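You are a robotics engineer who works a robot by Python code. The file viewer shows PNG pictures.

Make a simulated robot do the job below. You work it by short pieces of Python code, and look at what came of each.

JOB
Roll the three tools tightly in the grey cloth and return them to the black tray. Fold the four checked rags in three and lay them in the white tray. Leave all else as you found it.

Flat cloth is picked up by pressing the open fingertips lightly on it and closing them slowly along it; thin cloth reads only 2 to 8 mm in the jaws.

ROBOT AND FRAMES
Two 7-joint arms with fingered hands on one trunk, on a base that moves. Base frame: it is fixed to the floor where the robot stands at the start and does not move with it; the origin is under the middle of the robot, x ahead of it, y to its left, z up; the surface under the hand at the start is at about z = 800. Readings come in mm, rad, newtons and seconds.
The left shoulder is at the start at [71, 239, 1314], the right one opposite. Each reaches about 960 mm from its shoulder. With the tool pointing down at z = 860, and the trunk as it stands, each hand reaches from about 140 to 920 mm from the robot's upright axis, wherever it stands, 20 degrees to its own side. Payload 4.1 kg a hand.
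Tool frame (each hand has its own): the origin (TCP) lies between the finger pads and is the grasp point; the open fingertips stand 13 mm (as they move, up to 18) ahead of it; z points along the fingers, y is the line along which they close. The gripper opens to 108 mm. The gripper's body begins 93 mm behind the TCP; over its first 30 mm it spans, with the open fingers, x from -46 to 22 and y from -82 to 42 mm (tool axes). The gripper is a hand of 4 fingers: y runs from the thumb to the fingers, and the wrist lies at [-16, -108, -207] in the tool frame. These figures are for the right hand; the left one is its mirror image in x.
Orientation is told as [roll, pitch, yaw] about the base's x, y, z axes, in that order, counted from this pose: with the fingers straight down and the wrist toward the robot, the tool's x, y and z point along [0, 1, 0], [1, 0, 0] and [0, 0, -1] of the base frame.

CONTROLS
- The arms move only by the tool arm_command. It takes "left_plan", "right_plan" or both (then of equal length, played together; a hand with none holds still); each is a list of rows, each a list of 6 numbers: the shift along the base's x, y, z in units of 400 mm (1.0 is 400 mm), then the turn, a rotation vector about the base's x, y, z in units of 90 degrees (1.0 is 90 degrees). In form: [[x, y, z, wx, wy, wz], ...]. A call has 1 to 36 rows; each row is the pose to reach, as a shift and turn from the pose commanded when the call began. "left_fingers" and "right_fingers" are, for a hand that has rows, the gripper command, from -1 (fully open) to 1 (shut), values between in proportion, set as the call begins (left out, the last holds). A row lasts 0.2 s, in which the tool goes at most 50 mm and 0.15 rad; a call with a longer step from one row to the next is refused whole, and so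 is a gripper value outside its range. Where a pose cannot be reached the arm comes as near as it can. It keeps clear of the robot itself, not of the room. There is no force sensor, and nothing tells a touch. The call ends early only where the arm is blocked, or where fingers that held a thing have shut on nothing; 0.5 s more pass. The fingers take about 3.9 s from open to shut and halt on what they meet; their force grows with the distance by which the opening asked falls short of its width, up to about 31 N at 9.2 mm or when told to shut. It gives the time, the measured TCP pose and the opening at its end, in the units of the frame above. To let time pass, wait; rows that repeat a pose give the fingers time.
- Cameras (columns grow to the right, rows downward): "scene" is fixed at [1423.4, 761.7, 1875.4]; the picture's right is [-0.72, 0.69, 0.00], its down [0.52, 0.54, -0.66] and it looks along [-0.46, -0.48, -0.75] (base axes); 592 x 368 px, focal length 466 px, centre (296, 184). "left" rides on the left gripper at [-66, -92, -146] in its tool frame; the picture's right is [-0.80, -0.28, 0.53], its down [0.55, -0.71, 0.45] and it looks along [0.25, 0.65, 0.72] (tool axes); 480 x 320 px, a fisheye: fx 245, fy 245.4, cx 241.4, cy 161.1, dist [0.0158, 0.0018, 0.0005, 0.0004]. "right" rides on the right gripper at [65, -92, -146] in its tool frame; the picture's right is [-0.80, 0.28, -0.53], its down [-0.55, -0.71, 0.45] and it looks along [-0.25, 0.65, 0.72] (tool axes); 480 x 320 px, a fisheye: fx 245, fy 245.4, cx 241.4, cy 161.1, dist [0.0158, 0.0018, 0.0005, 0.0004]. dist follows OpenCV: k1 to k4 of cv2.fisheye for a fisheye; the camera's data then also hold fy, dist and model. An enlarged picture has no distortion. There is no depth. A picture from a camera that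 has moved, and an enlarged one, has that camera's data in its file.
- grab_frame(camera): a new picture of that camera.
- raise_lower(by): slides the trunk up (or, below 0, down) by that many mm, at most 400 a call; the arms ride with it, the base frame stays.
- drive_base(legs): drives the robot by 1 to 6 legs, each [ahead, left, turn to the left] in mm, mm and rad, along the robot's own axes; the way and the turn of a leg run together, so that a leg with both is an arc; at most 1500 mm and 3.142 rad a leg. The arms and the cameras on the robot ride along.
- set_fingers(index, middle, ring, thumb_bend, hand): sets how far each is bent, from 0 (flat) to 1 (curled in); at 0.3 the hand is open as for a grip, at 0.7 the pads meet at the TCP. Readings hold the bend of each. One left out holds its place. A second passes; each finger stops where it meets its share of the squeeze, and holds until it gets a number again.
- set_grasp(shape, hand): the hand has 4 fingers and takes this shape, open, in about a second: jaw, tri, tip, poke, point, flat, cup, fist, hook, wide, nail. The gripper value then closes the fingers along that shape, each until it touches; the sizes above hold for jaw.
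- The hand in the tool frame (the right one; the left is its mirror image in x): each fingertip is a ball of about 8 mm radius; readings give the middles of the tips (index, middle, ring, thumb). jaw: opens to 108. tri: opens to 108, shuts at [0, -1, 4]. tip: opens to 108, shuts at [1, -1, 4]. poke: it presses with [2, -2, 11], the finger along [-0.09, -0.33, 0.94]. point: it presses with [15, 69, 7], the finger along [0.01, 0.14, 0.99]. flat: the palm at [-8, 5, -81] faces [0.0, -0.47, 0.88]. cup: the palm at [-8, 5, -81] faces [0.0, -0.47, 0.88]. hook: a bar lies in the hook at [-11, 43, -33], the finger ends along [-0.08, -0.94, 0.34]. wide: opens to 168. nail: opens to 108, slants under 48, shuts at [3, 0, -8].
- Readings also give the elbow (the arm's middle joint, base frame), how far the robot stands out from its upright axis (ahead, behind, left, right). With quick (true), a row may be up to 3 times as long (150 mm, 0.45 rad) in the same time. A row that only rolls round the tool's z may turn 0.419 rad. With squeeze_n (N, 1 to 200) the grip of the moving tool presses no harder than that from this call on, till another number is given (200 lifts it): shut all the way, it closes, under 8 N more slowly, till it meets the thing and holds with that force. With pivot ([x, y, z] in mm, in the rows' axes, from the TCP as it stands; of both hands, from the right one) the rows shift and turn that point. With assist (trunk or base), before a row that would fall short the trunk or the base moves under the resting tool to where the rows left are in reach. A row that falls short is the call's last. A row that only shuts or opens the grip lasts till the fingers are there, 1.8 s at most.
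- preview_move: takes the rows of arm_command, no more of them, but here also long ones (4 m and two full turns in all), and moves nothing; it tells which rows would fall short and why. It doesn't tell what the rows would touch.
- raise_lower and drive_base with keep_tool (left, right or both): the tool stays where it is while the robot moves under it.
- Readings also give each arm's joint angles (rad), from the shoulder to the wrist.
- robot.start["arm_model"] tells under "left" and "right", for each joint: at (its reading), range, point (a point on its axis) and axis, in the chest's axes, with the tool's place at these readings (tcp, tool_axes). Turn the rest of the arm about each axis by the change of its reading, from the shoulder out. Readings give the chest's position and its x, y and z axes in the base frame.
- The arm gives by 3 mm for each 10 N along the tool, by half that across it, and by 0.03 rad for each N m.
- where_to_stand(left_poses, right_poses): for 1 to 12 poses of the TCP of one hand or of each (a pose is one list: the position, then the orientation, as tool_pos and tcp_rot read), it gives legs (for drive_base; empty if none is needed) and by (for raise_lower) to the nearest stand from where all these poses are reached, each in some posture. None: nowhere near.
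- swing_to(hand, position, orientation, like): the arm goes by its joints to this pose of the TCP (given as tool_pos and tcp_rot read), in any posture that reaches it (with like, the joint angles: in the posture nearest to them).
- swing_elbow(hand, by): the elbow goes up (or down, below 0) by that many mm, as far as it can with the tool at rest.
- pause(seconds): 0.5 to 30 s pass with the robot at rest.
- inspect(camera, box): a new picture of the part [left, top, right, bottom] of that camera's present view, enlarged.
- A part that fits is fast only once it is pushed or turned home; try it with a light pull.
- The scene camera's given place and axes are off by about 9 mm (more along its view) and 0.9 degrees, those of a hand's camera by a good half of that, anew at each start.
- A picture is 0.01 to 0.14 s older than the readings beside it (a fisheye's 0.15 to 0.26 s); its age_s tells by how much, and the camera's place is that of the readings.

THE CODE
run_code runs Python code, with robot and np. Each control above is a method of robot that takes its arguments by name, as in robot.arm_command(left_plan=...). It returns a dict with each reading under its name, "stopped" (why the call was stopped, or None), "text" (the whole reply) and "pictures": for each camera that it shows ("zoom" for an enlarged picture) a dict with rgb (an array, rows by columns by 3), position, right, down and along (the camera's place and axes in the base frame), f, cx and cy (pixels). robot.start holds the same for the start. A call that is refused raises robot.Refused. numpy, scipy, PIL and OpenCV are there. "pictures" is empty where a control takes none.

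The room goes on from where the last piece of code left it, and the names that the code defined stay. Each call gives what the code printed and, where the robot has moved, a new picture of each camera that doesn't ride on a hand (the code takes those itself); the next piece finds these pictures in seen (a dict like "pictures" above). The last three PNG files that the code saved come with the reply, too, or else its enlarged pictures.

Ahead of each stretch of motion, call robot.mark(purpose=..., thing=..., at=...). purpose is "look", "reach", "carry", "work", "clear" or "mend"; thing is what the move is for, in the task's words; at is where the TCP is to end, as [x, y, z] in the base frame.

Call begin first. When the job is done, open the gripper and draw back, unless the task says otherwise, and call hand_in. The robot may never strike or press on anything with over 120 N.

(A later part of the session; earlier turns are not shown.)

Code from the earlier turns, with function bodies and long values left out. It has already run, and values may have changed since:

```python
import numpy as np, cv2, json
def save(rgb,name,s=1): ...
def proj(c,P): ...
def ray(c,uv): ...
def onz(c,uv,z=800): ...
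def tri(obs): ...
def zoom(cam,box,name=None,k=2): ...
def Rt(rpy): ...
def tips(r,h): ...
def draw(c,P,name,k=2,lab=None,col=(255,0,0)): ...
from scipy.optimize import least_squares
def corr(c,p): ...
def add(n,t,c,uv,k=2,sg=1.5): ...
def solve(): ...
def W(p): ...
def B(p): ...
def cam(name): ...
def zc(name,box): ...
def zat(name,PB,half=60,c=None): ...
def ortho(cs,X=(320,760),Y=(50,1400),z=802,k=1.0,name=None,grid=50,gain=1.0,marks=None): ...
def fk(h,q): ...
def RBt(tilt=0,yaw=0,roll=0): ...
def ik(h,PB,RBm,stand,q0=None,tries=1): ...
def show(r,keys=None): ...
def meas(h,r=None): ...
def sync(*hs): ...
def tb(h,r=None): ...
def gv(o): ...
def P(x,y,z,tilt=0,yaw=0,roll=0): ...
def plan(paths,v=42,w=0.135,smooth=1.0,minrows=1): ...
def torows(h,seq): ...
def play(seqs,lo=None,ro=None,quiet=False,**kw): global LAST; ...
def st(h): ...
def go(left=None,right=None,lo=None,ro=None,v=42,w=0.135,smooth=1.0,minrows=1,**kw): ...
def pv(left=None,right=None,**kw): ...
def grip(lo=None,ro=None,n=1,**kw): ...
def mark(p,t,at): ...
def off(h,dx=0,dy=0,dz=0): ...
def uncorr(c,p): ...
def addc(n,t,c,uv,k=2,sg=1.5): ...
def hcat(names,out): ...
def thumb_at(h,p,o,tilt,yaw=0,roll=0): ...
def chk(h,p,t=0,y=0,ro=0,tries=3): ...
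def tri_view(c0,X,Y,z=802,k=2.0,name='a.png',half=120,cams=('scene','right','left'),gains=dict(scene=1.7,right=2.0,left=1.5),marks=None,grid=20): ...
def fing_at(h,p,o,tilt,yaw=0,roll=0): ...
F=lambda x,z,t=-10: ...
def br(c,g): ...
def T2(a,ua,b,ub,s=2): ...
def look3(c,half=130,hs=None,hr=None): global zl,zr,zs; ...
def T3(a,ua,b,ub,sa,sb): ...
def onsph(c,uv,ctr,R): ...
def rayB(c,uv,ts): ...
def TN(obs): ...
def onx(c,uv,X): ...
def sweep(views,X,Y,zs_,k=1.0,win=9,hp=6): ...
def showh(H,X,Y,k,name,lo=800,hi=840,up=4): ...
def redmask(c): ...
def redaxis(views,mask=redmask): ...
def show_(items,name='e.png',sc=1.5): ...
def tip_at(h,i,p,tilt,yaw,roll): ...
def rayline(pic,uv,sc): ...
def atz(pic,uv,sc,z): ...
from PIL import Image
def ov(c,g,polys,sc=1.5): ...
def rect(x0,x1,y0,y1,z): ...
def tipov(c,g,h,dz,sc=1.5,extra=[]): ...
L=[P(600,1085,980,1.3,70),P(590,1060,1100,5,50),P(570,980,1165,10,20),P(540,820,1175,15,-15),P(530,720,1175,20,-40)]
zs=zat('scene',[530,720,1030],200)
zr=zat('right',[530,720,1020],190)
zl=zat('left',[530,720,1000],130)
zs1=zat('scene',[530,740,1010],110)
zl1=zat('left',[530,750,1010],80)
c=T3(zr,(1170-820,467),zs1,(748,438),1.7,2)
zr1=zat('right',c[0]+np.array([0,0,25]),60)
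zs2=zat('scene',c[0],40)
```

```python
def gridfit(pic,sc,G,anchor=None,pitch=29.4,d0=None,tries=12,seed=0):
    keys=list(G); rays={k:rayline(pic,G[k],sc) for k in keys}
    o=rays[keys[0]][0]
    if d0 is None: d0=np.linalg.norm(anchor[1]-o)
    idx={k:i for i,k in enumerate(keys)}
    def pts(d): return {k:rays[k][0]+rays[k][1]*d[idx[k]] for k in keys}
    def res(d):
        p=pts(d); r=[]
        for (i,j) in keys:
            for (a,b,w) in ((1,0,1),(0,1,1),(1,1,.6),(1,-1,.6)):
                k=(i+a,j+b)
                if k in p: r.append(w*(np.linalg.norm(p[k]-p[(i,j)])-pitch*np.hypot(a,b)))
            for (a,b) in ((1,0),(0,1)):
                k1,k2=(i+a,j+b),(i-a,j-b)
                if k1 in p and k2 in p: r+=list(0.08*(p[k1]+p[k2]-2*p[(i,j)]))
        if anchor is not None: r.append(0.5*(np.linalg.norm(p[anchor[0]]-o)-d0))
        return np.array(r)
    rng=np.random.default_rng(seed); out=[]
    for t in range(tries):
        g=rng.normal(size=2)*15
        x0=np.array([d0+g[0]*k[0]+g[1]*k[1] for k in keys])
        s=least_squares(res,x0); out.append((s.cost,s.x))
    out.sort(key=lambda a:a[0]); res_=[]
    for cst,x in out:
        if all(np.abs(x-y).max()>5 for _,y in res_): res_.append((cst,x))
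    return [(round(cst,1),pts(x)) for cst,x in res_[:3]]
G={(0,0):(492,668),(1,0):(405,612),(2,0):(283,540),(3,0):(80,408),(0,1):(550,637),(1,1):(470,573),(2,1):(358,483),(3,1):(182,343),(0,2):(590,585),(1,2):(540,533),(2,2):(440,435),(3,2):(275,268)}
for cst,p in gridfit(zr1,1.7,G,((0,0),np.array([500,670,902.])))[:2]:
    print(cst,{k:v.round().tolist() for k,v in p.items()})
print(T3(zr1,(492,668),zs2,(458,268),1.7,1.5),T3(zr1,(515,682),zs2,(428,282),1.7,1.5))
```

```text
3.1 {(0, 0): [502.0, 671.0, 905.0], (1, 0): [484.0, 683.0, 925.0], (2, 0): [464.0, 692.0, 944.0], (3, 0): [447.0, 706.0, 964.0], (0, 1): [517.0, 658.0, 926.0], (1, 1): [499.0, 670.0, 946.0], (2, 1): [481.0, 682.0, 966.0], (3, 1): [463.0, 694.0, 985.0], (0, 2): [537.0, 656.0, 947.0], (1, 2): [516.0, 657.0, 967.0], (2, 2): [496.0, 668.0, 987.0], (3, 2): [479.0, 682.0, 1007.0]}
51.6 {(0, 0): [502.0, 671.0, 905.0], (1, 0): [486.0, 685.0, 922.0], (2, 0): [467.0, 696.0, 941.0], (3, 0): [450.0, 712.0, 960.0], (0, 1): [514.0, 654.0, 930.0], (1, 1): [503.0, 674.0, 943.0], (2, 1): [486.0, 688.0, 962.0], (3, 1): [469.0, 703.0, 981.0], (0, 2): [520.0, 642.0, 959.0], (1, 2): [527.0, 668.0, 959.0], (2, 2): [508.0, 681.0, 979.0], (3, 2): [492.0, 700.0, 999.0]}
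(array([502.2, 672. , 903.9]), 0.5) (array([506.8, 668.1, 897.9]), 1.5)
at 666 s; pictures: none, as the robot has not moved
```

```python
for y in (52,35,20,0):
    for ro in (75,90,105):
        chk('right',(500,660,945),0,y,ro)
print(st('right'))
```

```text
right (500, 660, 945) 0 52 75 [ 0.94  0.37 -1.76  0.95  0.29  0.84  2.09] err 0.1 margin 0.77 elbow [ 415.  238. 1180.] wrist [594. 449. 983.]
   right (500, 660, 945) 0 52 90 [ 0.87  0.19 -1.82  0.6   0.44  1.19  2.19] err 0.3 margin 0.56 elbow [ 382.  290. 1143.] wrist [596. 447. 929.]
   right (500, 660, 945) 0 52 105 [ 0.87  0.01 -2.37  0.36  1.12  1.5   2.24] err 14.0 margin 0.20 elbow [ 351.  341. 1124.] wrist [576. 448. 888.]
   right (500, 660, 945) 0 35 75 [ 0.74  0.48 -1.5   1.3   0.36  0.4   1.89] err 0.1 margin 0.88 elbow [ 376.  173. 1144.] wrist [528. 431. 983.]
   right (500, 660, 945) 0 35 90 [ 0.69  0.38 -1.48  1.07  0.39  0.72  1.98] err 0.1 margin 0.78 elbow [ 355.  205. 1117.] wrist [530. 428. 929.]
   right (500, 660, 945) 0 35 105 [ 0.66  0.22 -1.51  0.77  0.48  1.05  2.09] err 0.2 margin 0.62 elbow [ 334.  258. 1095.] wrist [523. 438. 876.]
   right (500, 660, 945) 0 20 75 [ 0.45  0.43 -1.15  1.49  0.33  0.06  1.68] err 0.1 margin 0.83 elbow [ 289.  158. 1078.] wrist [468. 431. 983.]
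   right (500, 660, 945) 0 20 90 [ 0.45  0.37 -1.19  1.31  0.41  0.4   1.74] err 0.1 margin 0.77 elbow [ 285.  179. 1070.] wrist [469. 428. 929.]
   right (500, 660, 945) 0 20 105 [ 0.46  0.26 -1.24  1.06  0.47  0.76  1.85] err 0.1 margin 0.66 elbow [ 281.  221. 1062.] wrist [465. 439. 876.]
   right (500, 660, 945) 0 0 75 [ 0.08  0.12 -0.77  1.56 -0.06 -0.17  1.62] err 0.1 margin 0.53 elbow [ 143.  230. 1015.] wrist [392. 456. 983.]
   right (500, 660, 945) 0 0 90 [ 0.09  0.12 -0.78  1.44  0.26  0.15  1.46] err 0.1 margin 0.52 elbow [ 147.  234. 1015.] wrist [392. 453. 929.]
   right (500, 660, 945) 0 0 105 [ 0.18  0.12 -0.9   1.24  0.45  0.53  1.5 ] err 0.1 margin 0.52 elbow [ 177.  243. 1021.] wrist [392. 464. 876.]
t664.8 right [440.5 440.4 946. ] err [0.5 0.4 1. ] tilt 1.4 yaw 0.1 roll 0.1 open 35.7 tips [[467.0, 448.0, 942.4], [465.0, 430.2, 943.1], [466.0, 412.3, 946.5], [412.8, 437.6, 943.1]]
None
at 666 s; pictures: none, as the robot has not moved
```

```python
def zdir(t,y,r): return RBt(t,y,r)[:,2]
tip=np.array([493,677.5,953.]); gp=tip+np.array([0,0,16])
hv=gp-55*zdir(0,35,90)
print(hv)
L=[P(530,720,1205,20,-49),P(530,720,1230,20,-57)]
R=[P(490,540,975,0,18,45),P(*hv,0,35,90)]
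pv(left=L,right=R)
mark('reach','yellow rag',gp.round().tolist())
go(left=L,right=R,ro=30,v=34)
robot.pause(seconds=1.0)
zr1=zat('right',tip+np.array([0,0,20]),60); zs2=zat('scene',tip,50); zl1=zat('left',tip,60)
show_([(zr1,2.0),(zl1,1.6)],'e.png',1.7); show_([(zs2,1.8)],'a.png',1.5)
```

```text
[524.55 632.45 969.  ]
every row is in reach
left fingertips at the last pose, as now bent (base frame): [[872.0, 127.0, 1229.0], [892.0, 124.0, 1229.0], [910.0, 126.0, 1231.0], [883.0, 139.0, 1226.0]]
right fingertips at the last pose, as now bent (base frame): [[845.0, 76.0, 978.0], [844.0, 76.0, 960.0], [844.0, 72.0, 942.0], [793.0, 84.0, 968.0]]
t669.8 left [ 530.2  720.4 1229.8] err [ 0.2  0.4 -0.2] tilt 20.2 yaw -56.4 roll -0.2 open 2.1 tips [[527.1, 707.2, 1229.5], [542.4, 719.3, 1228.4], [554.7, 733.2, 1230.3], [526.1, 722.8, 1226.9]]
t669.8 right [525.4 632.7 969.6] err [0.8 0.3 0.6] tilt 0.0 yaw 35.0 roll 90.2 open 31.2 tips [[541.4, 648.6, 977.8], [539.9, 648.1, 959.7], [543.5, 646.5, 941.4], [504.0, 621.2, 968.4]]
at 672 s; pictures: scene, e.png, a.png
```

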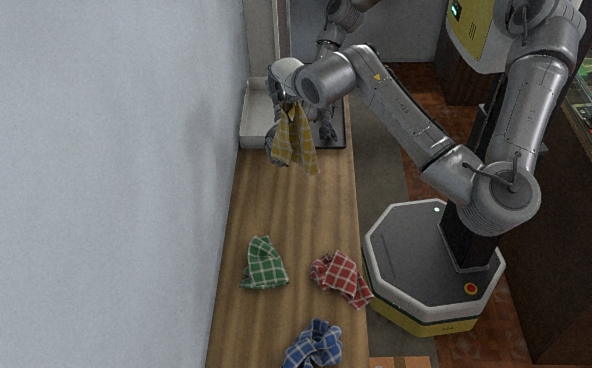

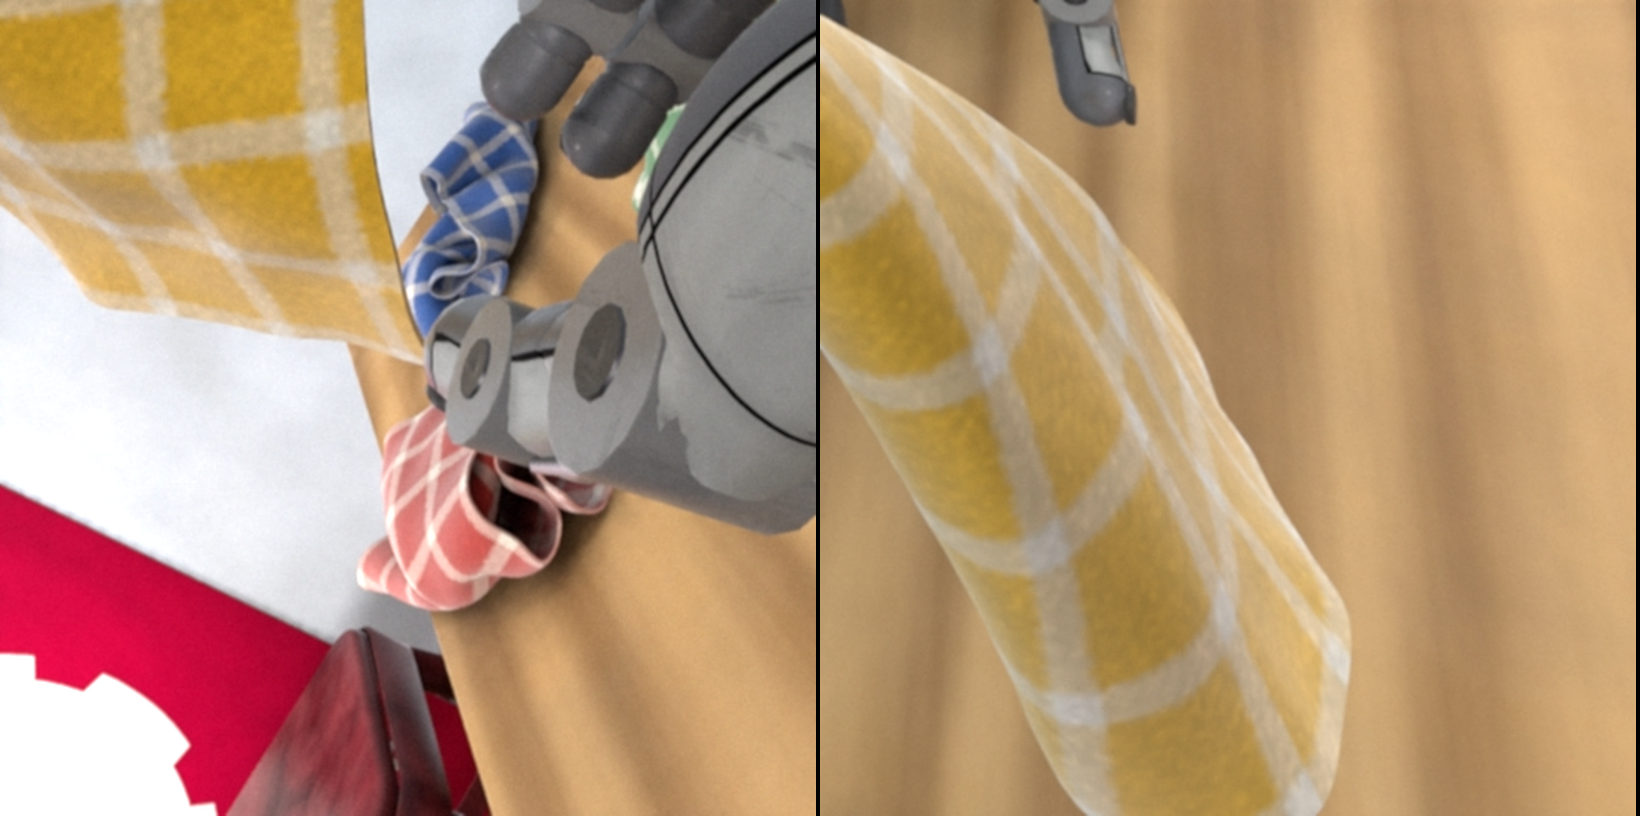

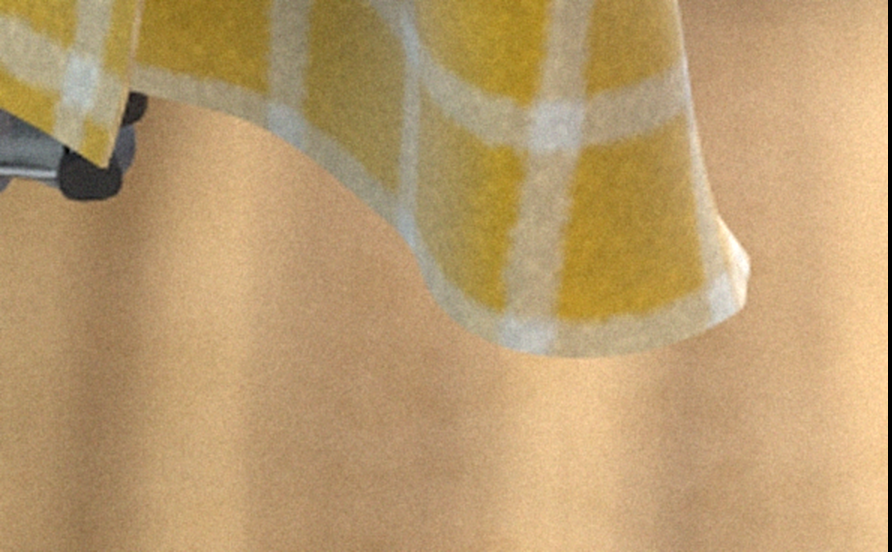

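```python
G={(0,0):(385,348),(1,0):(287,332),(2,0):(165,312),(0,1):(352,272),(1,1):(228,247),(2,1):(118,227),(0,2):(322,128),(1,2):(150,150)}
o=rayline(zr1,(0,0),1.7)[0]
for anc in [None,((0,0),np.array([490,682,959.]))]:
    for cst,p in gridfit(zr1,1.7,G,anc,d0=None if anc else 215)[:2]:
        print(cst,{k:v.round().tolist() for k,v in p.items()})
```

```text
14.8 {(0, 0): [483.0, 686.0, 960.0], (1, 0): [471.0, 706.0, 974.0], (2, 0): [457.0, 722.0, 996.0], (0, 1): [495.0, 670.0, 979.0], (1, 1): [484.0, 690.0, 998.0], (2, 1): [472.0, 708.0, 1016.0], (0, 2): [515.0, 664.0, 1000.0], (1, 2): [495.0, 674.0, 1021.0]}
65.3 {(0, 0): [487.0, 669.0, 966.0], (1, 0): [485.0, 652.0, 987.0], (2, 0): [484.0, 634.0, 1008.0], (0, 1): [491.0, 694.0, 973.0], (1, 1): [486.0, 679.0, 999.0], (2, 1): [484.0, 660.0, 1019.0], (0, 2): [511.0, 706.0, 993.0], (1, 2): [490.0, 701.0, 1020.0]}
15.3 {(0, 0): [483.0, 682.0, 962.0], (1, 0): [472.0, 702.0, 975.0], (2, 0): [458.0, 719.0, 996.0], (0, 1): [496.0, 666.0, 980.0], (1, 1): [484.0, 686.0, 998.0], (2, 1): [473.0, 705.0, 1016.0], (0, 2): [515.0, 659.0, 1000.0], (1, 2): [496.0, 670.0, 1021.0]}
69.9 {(0, 0): [484.0, 679.0, 963.0], (1, 0): [482.0, 663.0, 984.0], (2, 0): [481.0, 645.0, 1007.0], (0, 1): [489.0, 704.0, 970.0], (1, 1): [484.0, 689.0, 998.0], (2, 1): [482.0, 670.0, 1018.0], (0, 2): [510.0, 714.0, 991.0], (1, 2): [488.0, 710.0, 1019.0]}
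at 672 s; pictures: none, as the robot has not moved
```

```python
gp=np.array([486.3,681.7,968.5])
go(right=[P(*(gp-25*zdir(0,35,90)),0,35,90),P(*gp,0,35,90)],v=16)
zrA=zat('right',gp,45)
grip(ro=0,n=6,squeeze_n=11)
zrB=zat('right',gp,45)
show_([(zrA,2.0),(zrB,2.0)],'e.png',1.5)
```

```text
t673.8 right [486.5 681.8 969.5] err [0.2 0.1 1. ] tilt -0.0 yaw 34.9 roll 90.1 open 31.2 tips [[502.5, 697.7, 977.7], [501.0, 697.2, 959.6], [504.6, 695.5, 941.3], [465.1, 670.3, 968.3]]
t677.3 right [486.6 682.  969.4] err [0.3 0.3 0.9] tilt -0.0 yaw 34.9 roll 90.1 open 0.0 tips [[486.4, 687.5, 978.9], [485.1, 687.4, 959.2], [486.2, 682.9, 941.9], [476.4, 681.0, 970.0]]
at 677 s; pictures: scene, e.png
```

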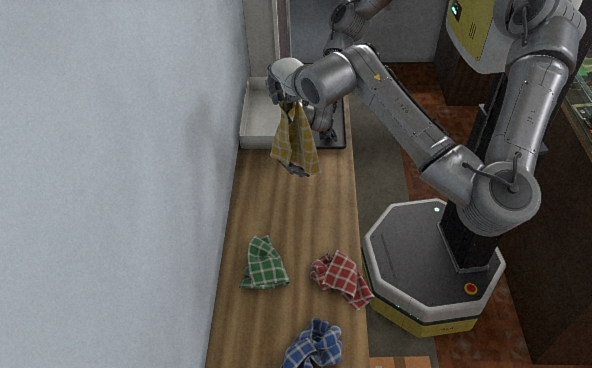

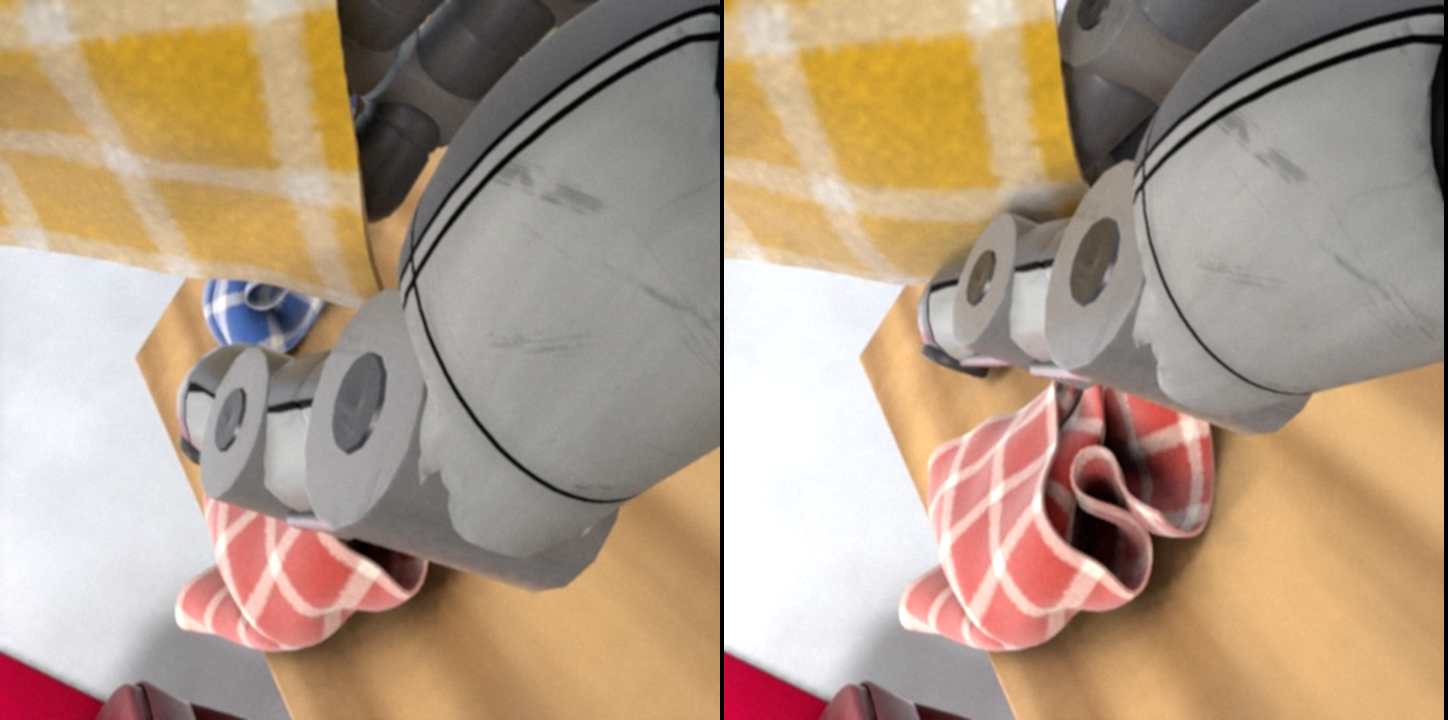

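```python
R=[P(495,630,1020,0,25,70),P(510,590,1110,0,12,42),P(520,590,1195,0,0,12)]
L=[P(528,770,1200,16,-45,-12),P(524,800,1120,8,-22,-40),P(520,745,1020,0,0,-70)]
pv(left=L,right=R)
mark('carry','yellow rag',[520,590,1195])
go(left=L,right=R,v=30)
zs=zat('scene',[520,650,1060],180)
mark('clear','yellow rag',[520,800,1000])
grip(lo=30)
go(left=[P(520,805,1000,0,0,-75)],v=25)
robot.pause(seconds=1.5)
zs2=zat('scene',[520,620,1040],180); zl=zat('left',[520,610,1030],170); zr=zat('right',[520,610,1020],130)
show_([(zl,1.6),(zr,2.0)],'e.png',1.7); show_([(zs,1.6),(zs2,1.6)],'a.png',1.4)
```

```text
every row is in reach
left fingertips at the last pose, as now bent (base frame): [[897.0, 147.0, 1028.0], [899.0, 154.0, 1009.0], [903.0, 164.0, 995.0], [890.0, 160.0, 1021.0]]
right fingertips at the last pose, as now bent (base frame): [[794.0, 54.0, 1193.0], [780.0, 43.0, 1189.0], [766.0, 30.0, 1189.0], [780.0, 57.0, 1191.0]]
t681.3 left [ 520.   745.1 1019.7] err [ 0.   0.1 -0.3] tilt -0.1 yaw 0.1 roll -69.7 open 1.2 tips [[529.3, 738.4, 1027.1], [526.7, 744.8, 1009.3], [522.8, 754.3, 993.8], [514.9, 743.2, 1021.5]]
t681.3 right [ 520.6  590.5 1195.9] err [0.6 0.5 0.9] tilt 0.3 yaw 0.3 roll 12.3 open 0.0 tips [[523.6, 600.8, 1193.4], [522.6, 581.7, 1188.7], [521.0, 563.8, 1189.2], [511.8, 592.1, 1191.1]]
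t682.9 left [ 520.1  745.2 1019.7] err [ 0.1  0.2 -0.3] tilt -0.1 yaw 0.1 roll -69.7 open 31.5 tips [[543.7, 738.9, 1025.6], [543.3, 745.0, 1009.2], [542.6, 754.3, 994.3], [496.0, 742.9, 1017.5]]
t684.2 left [ 519.8  805.2 1000.4] err [-0.2  0.2  0.4] tilt -0.1 yaw 0.3 roll -75.2 open 31.5 tips [[543.4, 799.5, 1006.9], [543.0, 804.0, 990.0], [542.3, 811.9, 974.3], [495.7, 802.6, 998.4]]
at 686 s; pictures: scene, e.png, a.png
```

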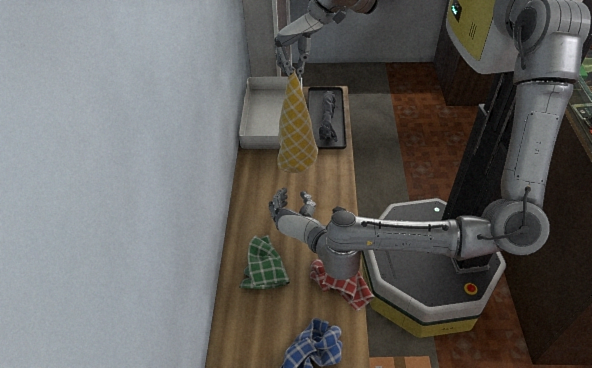

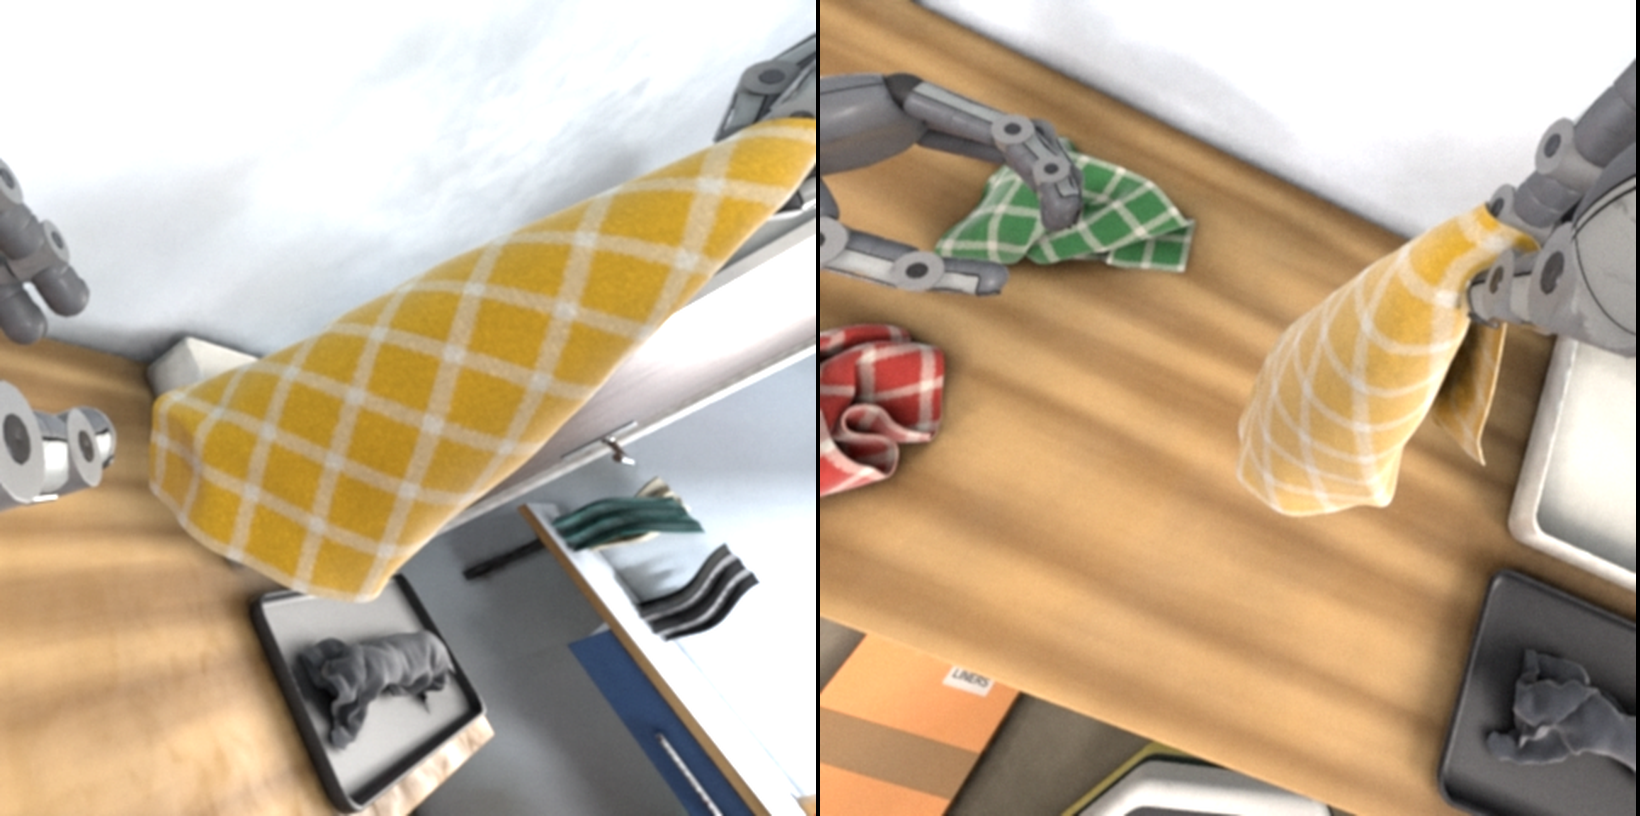

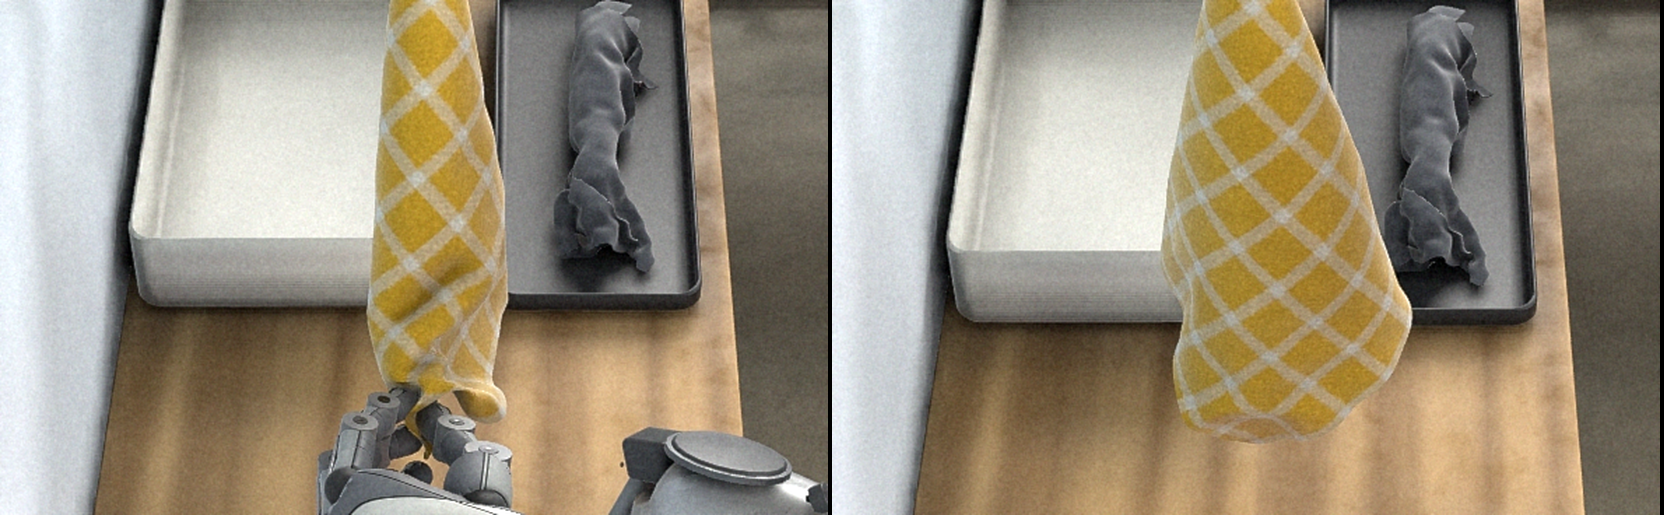

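```python
zr1=zat('right',[525,560,1010],60)
show_([(zr1,2.2)],'e.png',2)
g=np.array([519,592,1191.])
for uv in [(1483-820,462),(1388-820,503)]:
    o,d=rayline(zr,uv,1.7)
    for Rr in (225,235):
        b=(o-g)@d; t=-b+np.sqrt(b*b-((o-g)@(o-g)-Rr**2)); print(uv,Rr,(o+t*d).round())
print(T3(zr,(1388-820,503),zl,(375,598),1.7,1.7))
```

```text
(663, 462) 225 [518. 524. 977.]
(663, 462) 235 [520. 521. 967.]
(568, 503) 225 [481. 567. 971.]
(568, 503) 235 [482. 566. 960.]
(array([467.4, 564.8, 952.9]), 15.2)
at 690 s; pictures: e.png
```

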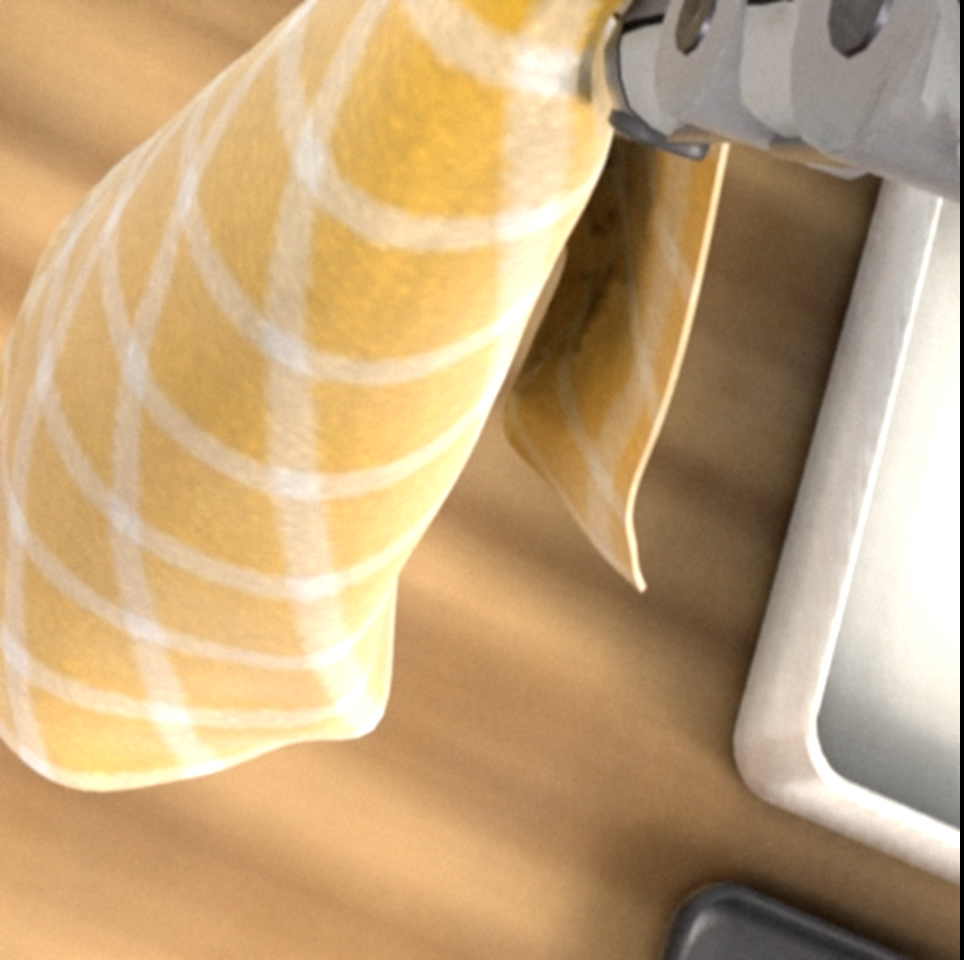

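```python
print(atz(zr1,(505,430),2,955),atz(zr1,(505,430),2,940),atz(zr1,(643,588),2,972))
for th in (50,70,85):
    chk('right',(545,650,1195),0,-th,12)
    Rz=np.array([[np.cos(np.radians(th)),np.sin(np.radians(th))],[-np.sin(np.radians(th)),np.cos(np.radians(th))]])
    k=np.array([545,650])+Rz@np.array([-1,-68])
    for ro in (-60,-85): chk('left',(k[0].round(),k[1].round(),975),0,135-th,ro)
```

```text
[534.38 558.89 955.  ] [538.29 556.57 940.  ] [514.11 523.8  972.  ]
   right (545, 650, 1195) 0 -50 12 [ 1.76  0.31 -1.58  1.81  1.33 -1.81  2.93] err 0.8 margin 0.07 elbow [ 469.  364. 1480.] wrist [ 431.  695. 1394.]
   left (np.float64(492.0), np.float64(607.0), 975) 0 85 -60 [-0.2  -0.16 -0.55  2.04  2.04  1.13 -1.03] err 0.1 margin 0.25 elbow [ -22.  636. 1020.] wrist [ 296.  516. 1064.]
   left (np.float64(492.0), np.float64(607.0), 975) 0 85 -85 [-0.27 -0.15 -0.59  1.85  1.53  0.86 -0.3 ] err 0.0 margin 0.25 elbow [ -46.  630. 1024.] wrist [276. 517. 977.]
   right (545, 650, 1195) 0 -70 12 [ 2.49 -0.15 -2.36  1.53  2.43 -1.05  2.8 ] err 0.2 margin 0.20 elbow [ 273.  545. 1618.] wrist [ 453.  732. 1394.]
   left (np.float64(481.0), np.float64(628.0), 975) 0 65 -60 [-0.33 -0.16 -0.51  1.85 -0.99 -0.66  2.04] err 0.2 margin 0.24 elbow [ -65.  627. 1028.] wrist [ 266.  609. 1065.]
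   left (np.float64(481.0), np.float64(628.0), 975) 0 65 -85 [-0.34  0.   -0.39  2.    2.02  0.36 -0.61] err 0.0 margin 0.40 elbow [ -86.  687. 1023.] wrist [247. 618. 977.]
   right (545, 650, 1195) 0 -85 12 [ 2.43 -0.2  -2.38  1.35  2.59 -1.24  2.87] err 0.5 margin 0.13 elbow [ 284.  554. 1593.] wrist [ 477.  753. 1394.]
   left (np.float64(477.0), np.float64(645.0), 975) 0 50 -60 [-0.33 -0.17 -0.37  2.02 -0.29 -0.61  1.27] err 0.2 margin 0.23 elbow [ -66.  626. 1028.] wrist [ 264.  683. 1064.]
   left (np.float64(477.0), np.float64(645.0), 975) 0 50 -85 [-0.19  0.38 -0.48  2.01  2.28  0.36 -0.52] err 0.0 margin 0.50 elbow [ -58.  837. 1035.] wrist [248. 696. 977.]
at 690 s; pictures: none, as the robot has not moved
```

```python
for p in [(560,620,1160),(600,600,1160)]:
    for y,ro,t in [(-40,30,0),(-55,30,0),(-55,45,0),(-70,45,0),(-55,30,-20)]:
        chk('right',p,t,y,ro)
for y in (95,80): 
    for ro in (-55,-80): chk('left',(520,570,945),0,y,ro)
```

```text
right (560, 620, 1160) 0 -40 30 [ 1.34  0.44 -1.46  2.06  0.62 -1.89  2.85] err 0.8 margin 0.11 elbow [ 482.  267. 1336.] wrist [ 402.  599. 1331.]
   right (560, 620, 1160) 0 -55 30 [ 0.59 -0.35 -0.62  1.65 -0.75 -1.97  1.76] err 0.9 margin 0.03 elbow [ 255.  442. 1106.] wrist [ 402.  641. 1330.]
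   right (560, 620, 1160) 0 -55 45 [ 0.51 -0.22 -0.78  1.76 -0.75 -1.84  2.  ] err 0.4 margin 0.17 elbow [ 251.  394. 1077.] wrist [ 369.  618. 1295.]
   right (560, 620, 1160) 0 -70 45 [ 0.54 -0.34 -0.72  1.57 -0.91 -1.93  2.15] err 0.8 margin 0.06 elbow [ 241.  436. 1095.] wrist [ 375.  667. 1294.]
   right (560, 620, 1160) -20 -55 30 [ 1.1   0.37 -1.12  2.01  0.67 -1.98  2.92] err 1.3 margin 0.02 elbow [ 457.  262. 1253.] wrist [ 440.  587. 1358.]
   right (600, 600, 1160) 0 -40 30 [ 1.33  0.51 -1.46  2.01  0.61 -1.8   2.78] err 0.2 margin 0.21 elbow [ 484.  241. 1344.] wrist [ 442.  579. 1331.]
   right (600, 600, 1160) 0 -55 30 [ 1.34  0.41 -1.42  1.91  0.71 -1.99  2.96] err 1.5 margin 0.02 elbow [ 481.  281. 1336.] wrist [ 443.  621. 1331.]
   right (600, 600, 1160) 0 -55 45 [ 0.55 -0.16 -0.7   1.74 -0.68 -1.79  1.99] err 0.1 margin 0.22 elbow [ 273.  379. 1082.] wrist [ 409.  598. 1295.]
   right (600, 600, 1160) 0 -70 45 [ 0.59 -0.28 -0.66  1.56 -0.84 -1.89  2.15] err 0.6 margin 0.11 elbow [ 267.  421. 1099.] wrist [ 415.  647. 1294.]
   right (600, 600, 1160) -20 -55 30 [ 1.12  0.45 -1.11  1.96  0.7  -1.89  2.86] err 0.8 margin 0.12 elbow [ 463.  238. 1270.] wrist [ 480.  568. 1358.]
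   left (520, 570, 945) 0 95 -55 [ 0.07 -0.16 -0.67  1.76  2.01  1.54 -0.8 ] err 0.1 margin 0.24 elbow [  73.  646. 1022.] wrist [ 351.  447. 1050.]
   left (520, 570, 945) 0 95 -80 [ 0.   -0.16 -0.74  1.58  1.63  1.33 -0.27] err 0.1 margin 0.24 elbow [  47.  641. 1020.] wrist [324. 444. 965.]
   left (520, 570, 945) 0 80 -55 [-0.09 -0.16 -0.56  1.9   2.12  1.17 -1.06] err 0.1 margin 0.25 elbow [  18.  643. 1018.] wrist [ 325.  494. 1050.]
   left (520, 570, 945) 0 80 -80 [-0.17 -0.16 -0.6   1.74  1.64  0.85 -0.39] err 0.0 margin 0.25 elbow [ -13.  636. 1020.] wrist [298. 499. 965.]
at 690 s; pictures: none, as the robot has not moved
```

```python
for y,ro,t in [(90,12,0),(120,12,0),(150,12,0),(120,-25,0),(140,-25,0),(100,-35,0),(160,-30,0)]:
    chk('right',(490,600,1170),t,y,ro)
for y,ro in [(-45,-70),(-75,-60),(-60,-45),(-90,-50)]:
    chk('left',(520,670,950),0,y,ro)
```

```text
right (490, 600, 1170) 0 90 12 [ 1.04  0.58 -0.85  1.97  1.47 -1.29  0.08] err 0.1 margin 0.54 elbow [ 454.  177. 1268.] wrist [ 549.  492. 1369.]
   right (490, 600, 1170) 0 120 12 [ 1.04  0.37 -0.67  1.72  1.66 -1.67 -0.47] err 0.1 margin 0.33 elbow [ 452.  249. 1243.] wrist [ 595.  536. 1369.]
   right (490, 600, 1170) 0 150 12 [ 1.26  0.36 -0.89  1.49  1.94 -1.76 -0.97] err 0.1 margin 0.24 elbow [ 477.  286. 1316.] wrist [ 613.  597. 1369.]
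   right (490, 600, 1170) 0 120 -25 [ 1.88  0.78 -2.16  2.04  0.04 -0.    0.99] err 0.1 margin 0.40 elbow [ 459.  192. 1556.] wrist [ 481.  470. 1364.]
   right (490, 600, 1170) 0 140 -25 [ 0.97  0.6  -0.79  2.07  1.52 -1.27 -0.97] err 0.1 margin 0.44 elbow [ 443.  162. 1249.] wrist [ 526.  475. 1364.]
   right (490, 600, 1170) 0 100 -35 [ 1.72  0.78 -1.99  2.27  0.19 -0.68  0.9 ] err 0.0 margin 0.24 elbow [ 473.  181. 1503.] wrist [ 405.  475. 1349.]
   right (490, 600, 1170) 0 160 -30 [ 1.7   0.77 -1.95  1.69 -0.29  0.72  0.7 ] err 0.1 margin 0.61 elbow [ 475.  184. 1494.] wrist [ 561.  479. 1357.]
   left (520, 670, 950) 0 -45 -70 [ 0.72  0.42 -0.5   0.83  1.99 -1.56 -0.4 ] err 0.1 margin 0.45 elbow [ 274.  871. 1152.] wrist [ 585.  888. 1006.]
   left (520, 670, 950) 0 -75 -60 [ 1.02  0.22 -0.58  0.37  1.73 -1.89 -0.86] err 16.9 margin 0.12 elbow [ 361.  777. 1222.] wrist [ 656.  822. 1052.]
   left (520, 670, 950) 0 -60 -45 [ 0.75  0.52 -0.69  1.16  1.83 -1.45 -0.5 ] err 0.0 margin 0.56 elbow [ 275.  900. 1172.] wrist [ 602.  843. 1085.]
   left (520, 670, 950) 0 -90 -50 [ 1.09  0.18 -0.8   0.37  1.76 -1.9  -1.09] err 12.3 margin 0.11 elbow [ 372.  754. 1238.] wrist [ 676.  778. 1079.]
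at 690 s; pictures: none, as the robot has not moved
```

```python
R=[P(510,590,1185,0,75,-8),P(495,585,1178,0,150,-25)]
pv(right=R)
mark('carry','yellow rag',[495,585,1178])
go(right=R)
robot.pause(seconds=1.5)
zs=zat('scene',[500,620,1000],140); zl=zat('left',[500,630,980],120); zr=zat('right',[500,620,980],110)
show_([(zl,1.6),(zr,2.0)],'e.png',1.7); show_([(zs,1.6)],'a.png',2)
```

```text
every row is in reach
right fingertips at the last pose, as now bent (base frame): [[758.0, 65.0, 1171.0], [775.0, 67.0, 1178.0], [789.0, 70.0, 1190.0], [768.0, 55.0, 1174.0]]
t697.3 right [ 495.1  585.3 1179.3] err [0.1 0.3 1.3] tilt 0.2 yaw 150.1 roll -24.7 open 0.0 tips [[489.1, 581.0, 1171.2], [499.2, 596.2, 1178.8], [507.6, 607.4, 1190.0], [503.6, 582.2, 1174.5]]
at 699 s; pictures: scene, e.png, a.png
```

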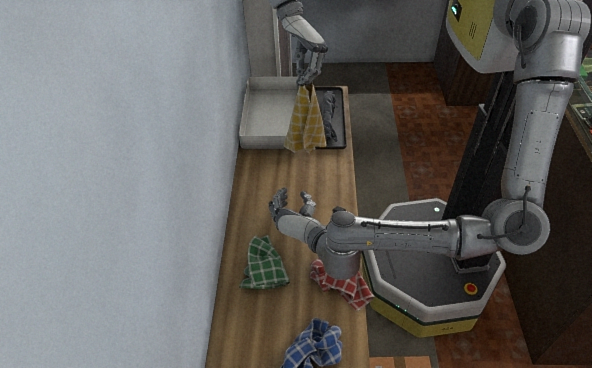

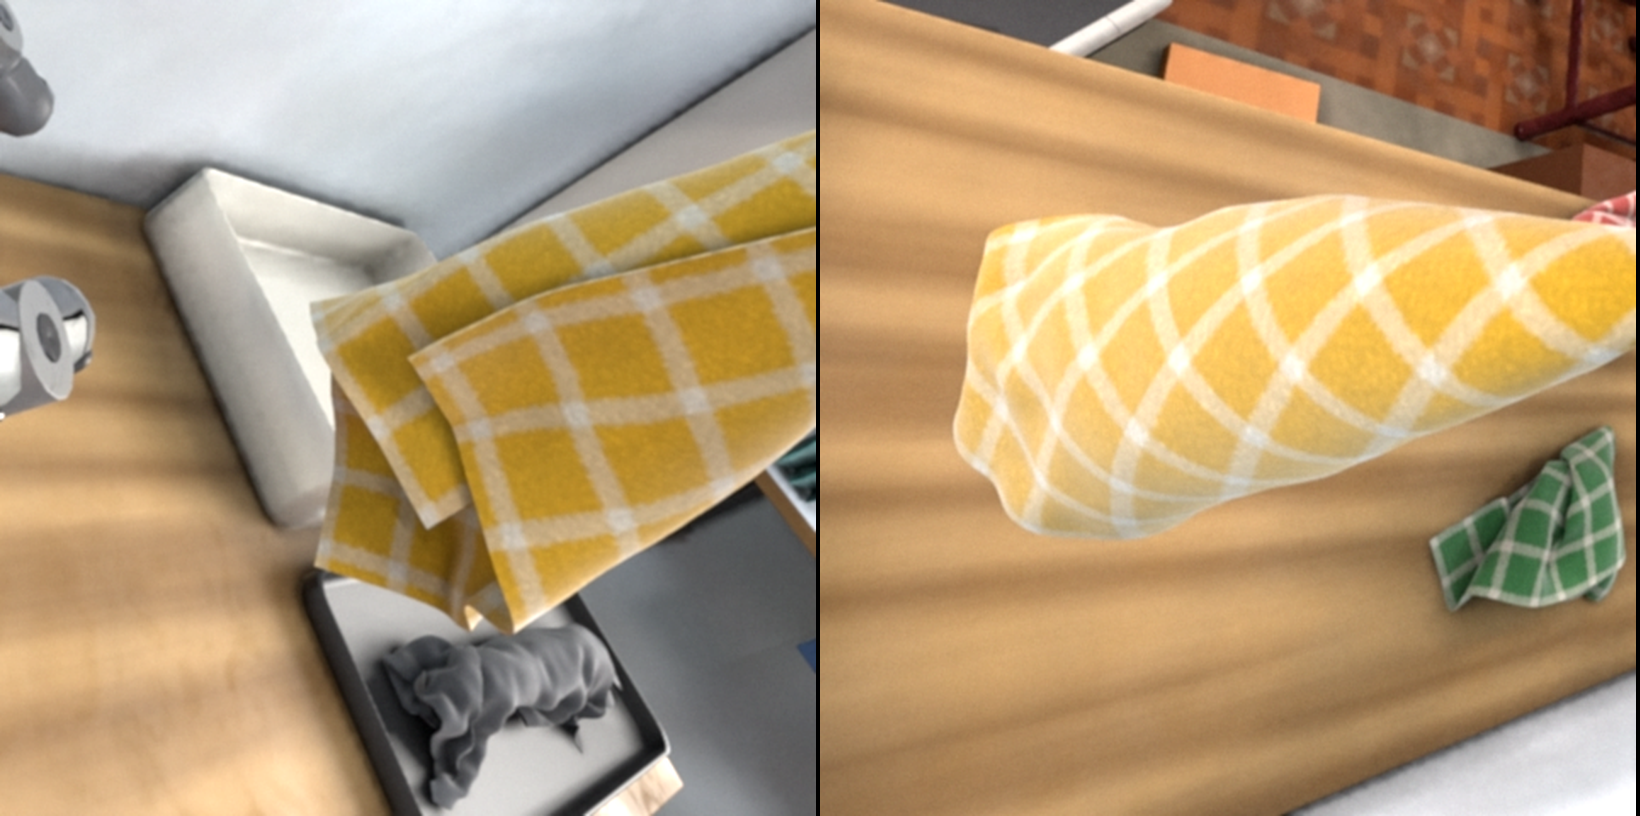

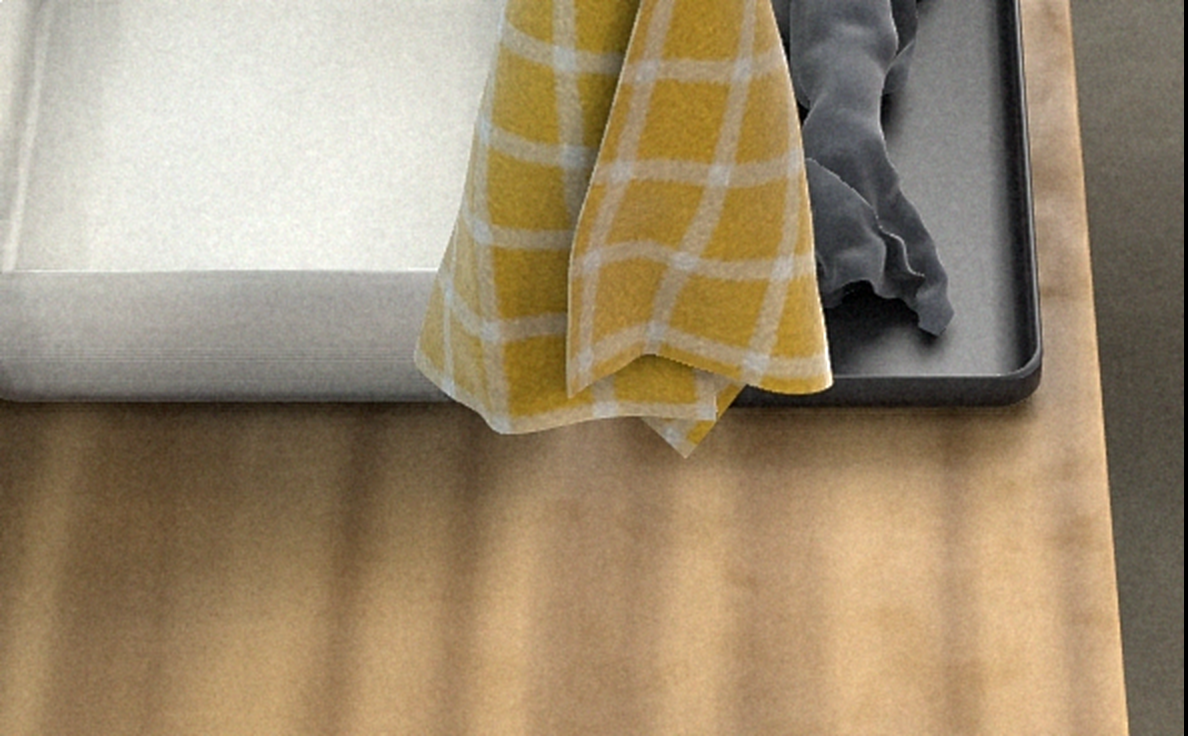

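```python
for k,a,b in [('K',(410,357),(571,397)),('00',(440,362),(582,362)),('b1',(478,430),(655,332)),('b2',(510,537),(755,360)),('v1',(537,320),(585,265)),('v2',(648,296),(612,173)),('11',(575,415),(684,261)),('G',(430,528),(716,418)),('G1',(385,430),(604,410)),('G2',(330,345),(503,420)),('Gin',(395,300),(490,328)),('low',(317,567),(687,457))]:
    print(k,T3(zl,a,zs,b,1.7,2))
```

```text
K (array([507.8, 625.8, 986. ]), 1.2)
00 (array([504.7, 616.3, 990.2]), 1.4)
b1 (array([486. , 597.4, 982.8]), 0.5)
b2 (array([457.8, 600.1, 974.8]), 0.9)
v1 (array([ 502.9,  611.3, 1021.6]), 2.0)
v2 (array([ 495.1,  607.2, 1050.7]), 2.2)
11 (array([ 477.5,  600.2, 1012.1]), 0.9)
G (array([468.5, 601.2, 953.4]), 1.0)
G1 (array([499.6, 598.6, 954.3]), 1.5)
G2 (array([529.2, 603.2, 953.9]), 0.0)
Gin (array([532.6, 594.3, 980.7]), 0.3)
low (array([479.3, 536.8, 872.2]), 1.1)
at 699 s; pictures: none, as the robot has not moved
```

```python
o_=(0,-44,-72); zd=zdir(*o_)
gp=np.array([501,614.5,995.5])-4*zd
L=[P(*(gp-110*zd),0,-30,-73),P(*(gp-45*zd),*o_)]
pv(left=L+[P(*gp,*o_)])
mark('reach','yellow rag',gp.round().tolist())
go(left=L,lo=24,v=32)
zl=zat('left',gp,55); zs=zat('scene',gp,55)
tt=[([p,p+45*zd],(0,255,0)) for p in tb('left')]+[([p+45*zd],(255,0,0)) for p in tb('left')]+[([np.array([507.8,625.8,986.])],(0,0,255))]
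Image.fromarray(ov(zl,1.6,tt)).save('e.png'); Image.fromarray(ov(zs,1.6,tt)).save('a.png')
```

```text
every row is in reach
left fingertips at the last pose, as now bent (base frame): [[787.0, 57.0, 1003.0], [793.0, 57.0, 986.0], [802.0, 57.0, 971.0], [790.0, 104.0, 995.0]]
t703.0 left [ 534.4  647.3 1011.2] err [ 1.1 -0.7  0.6] tilt -0.3 yaw -43.7 roll -72.1 open 24.6 tips [[543.9, 629.2, 1018.4], [547.8, 632.5, 1000.0], [555.3, 639.0, 985.4], [518.2, 659.3, 1009.6]]
at 703 s; pictures: scene, e.png, a.png
```

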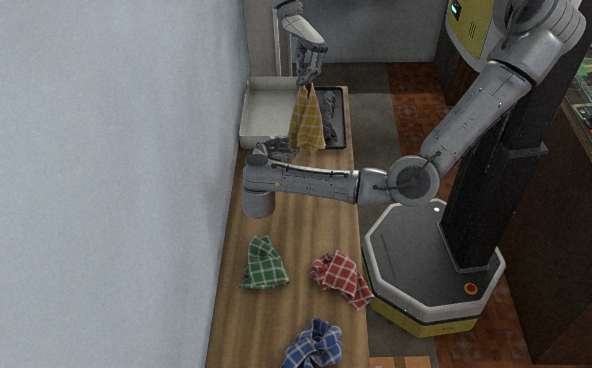

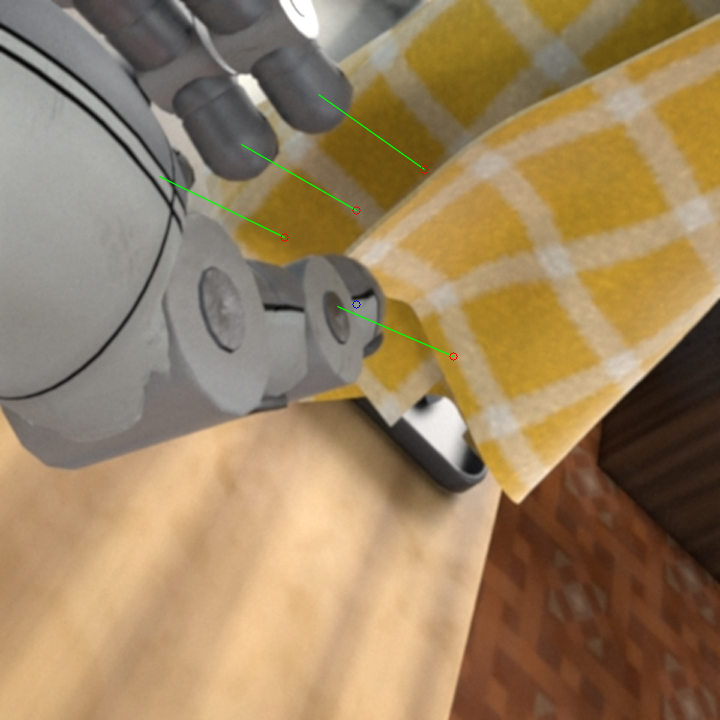

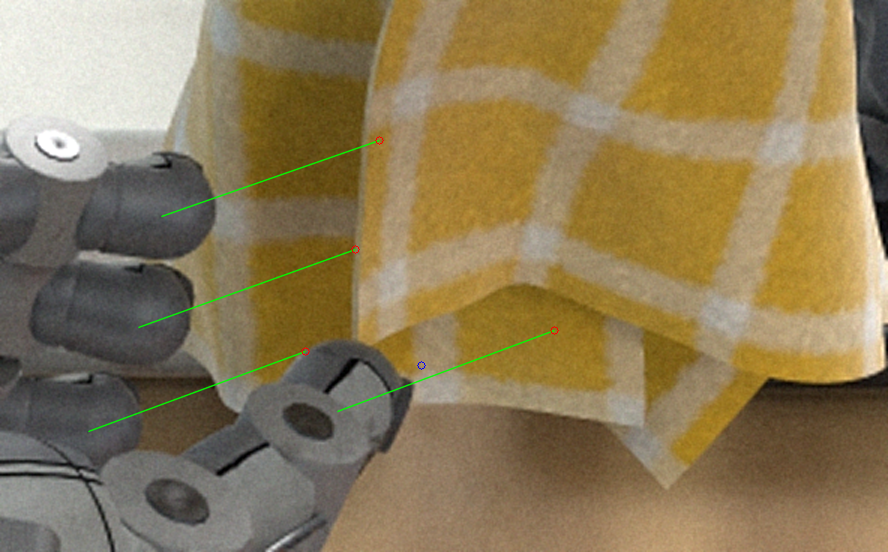

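```python
for k,a,b in [('00',(378,250),(388,287)),('b1',(443,298),(540,245)),('v1',(487,162),(412,95)),('11',(553,262),(593,113)),('G1',(0,0),(0,0))][:4]:
    print(k,T3(zl,a,zs,b,1.5,1.5))
robot.pause(seconds=0.8)
zl=zat('left',gp,55); zs=zat('scene',gp,55)
Image.fromarray(ov(zl,1.6,tt)).save('e.png'); Image.fromarray(ov(zs,1.6,tt)).save('a.png')
```

```text
00 (array([512.4, 620.3, 996. ]), 0.2)
b1 (array([490.7, 601.6, 985.9]), 0.7)
v1 (array([ 508.7,  607.5, 1021.6]), 0.3)
11 (array([ 482.7,  602.5, 1012.9]), 0.8)
at 704 s; pictures: scene, e.png, a.png
```

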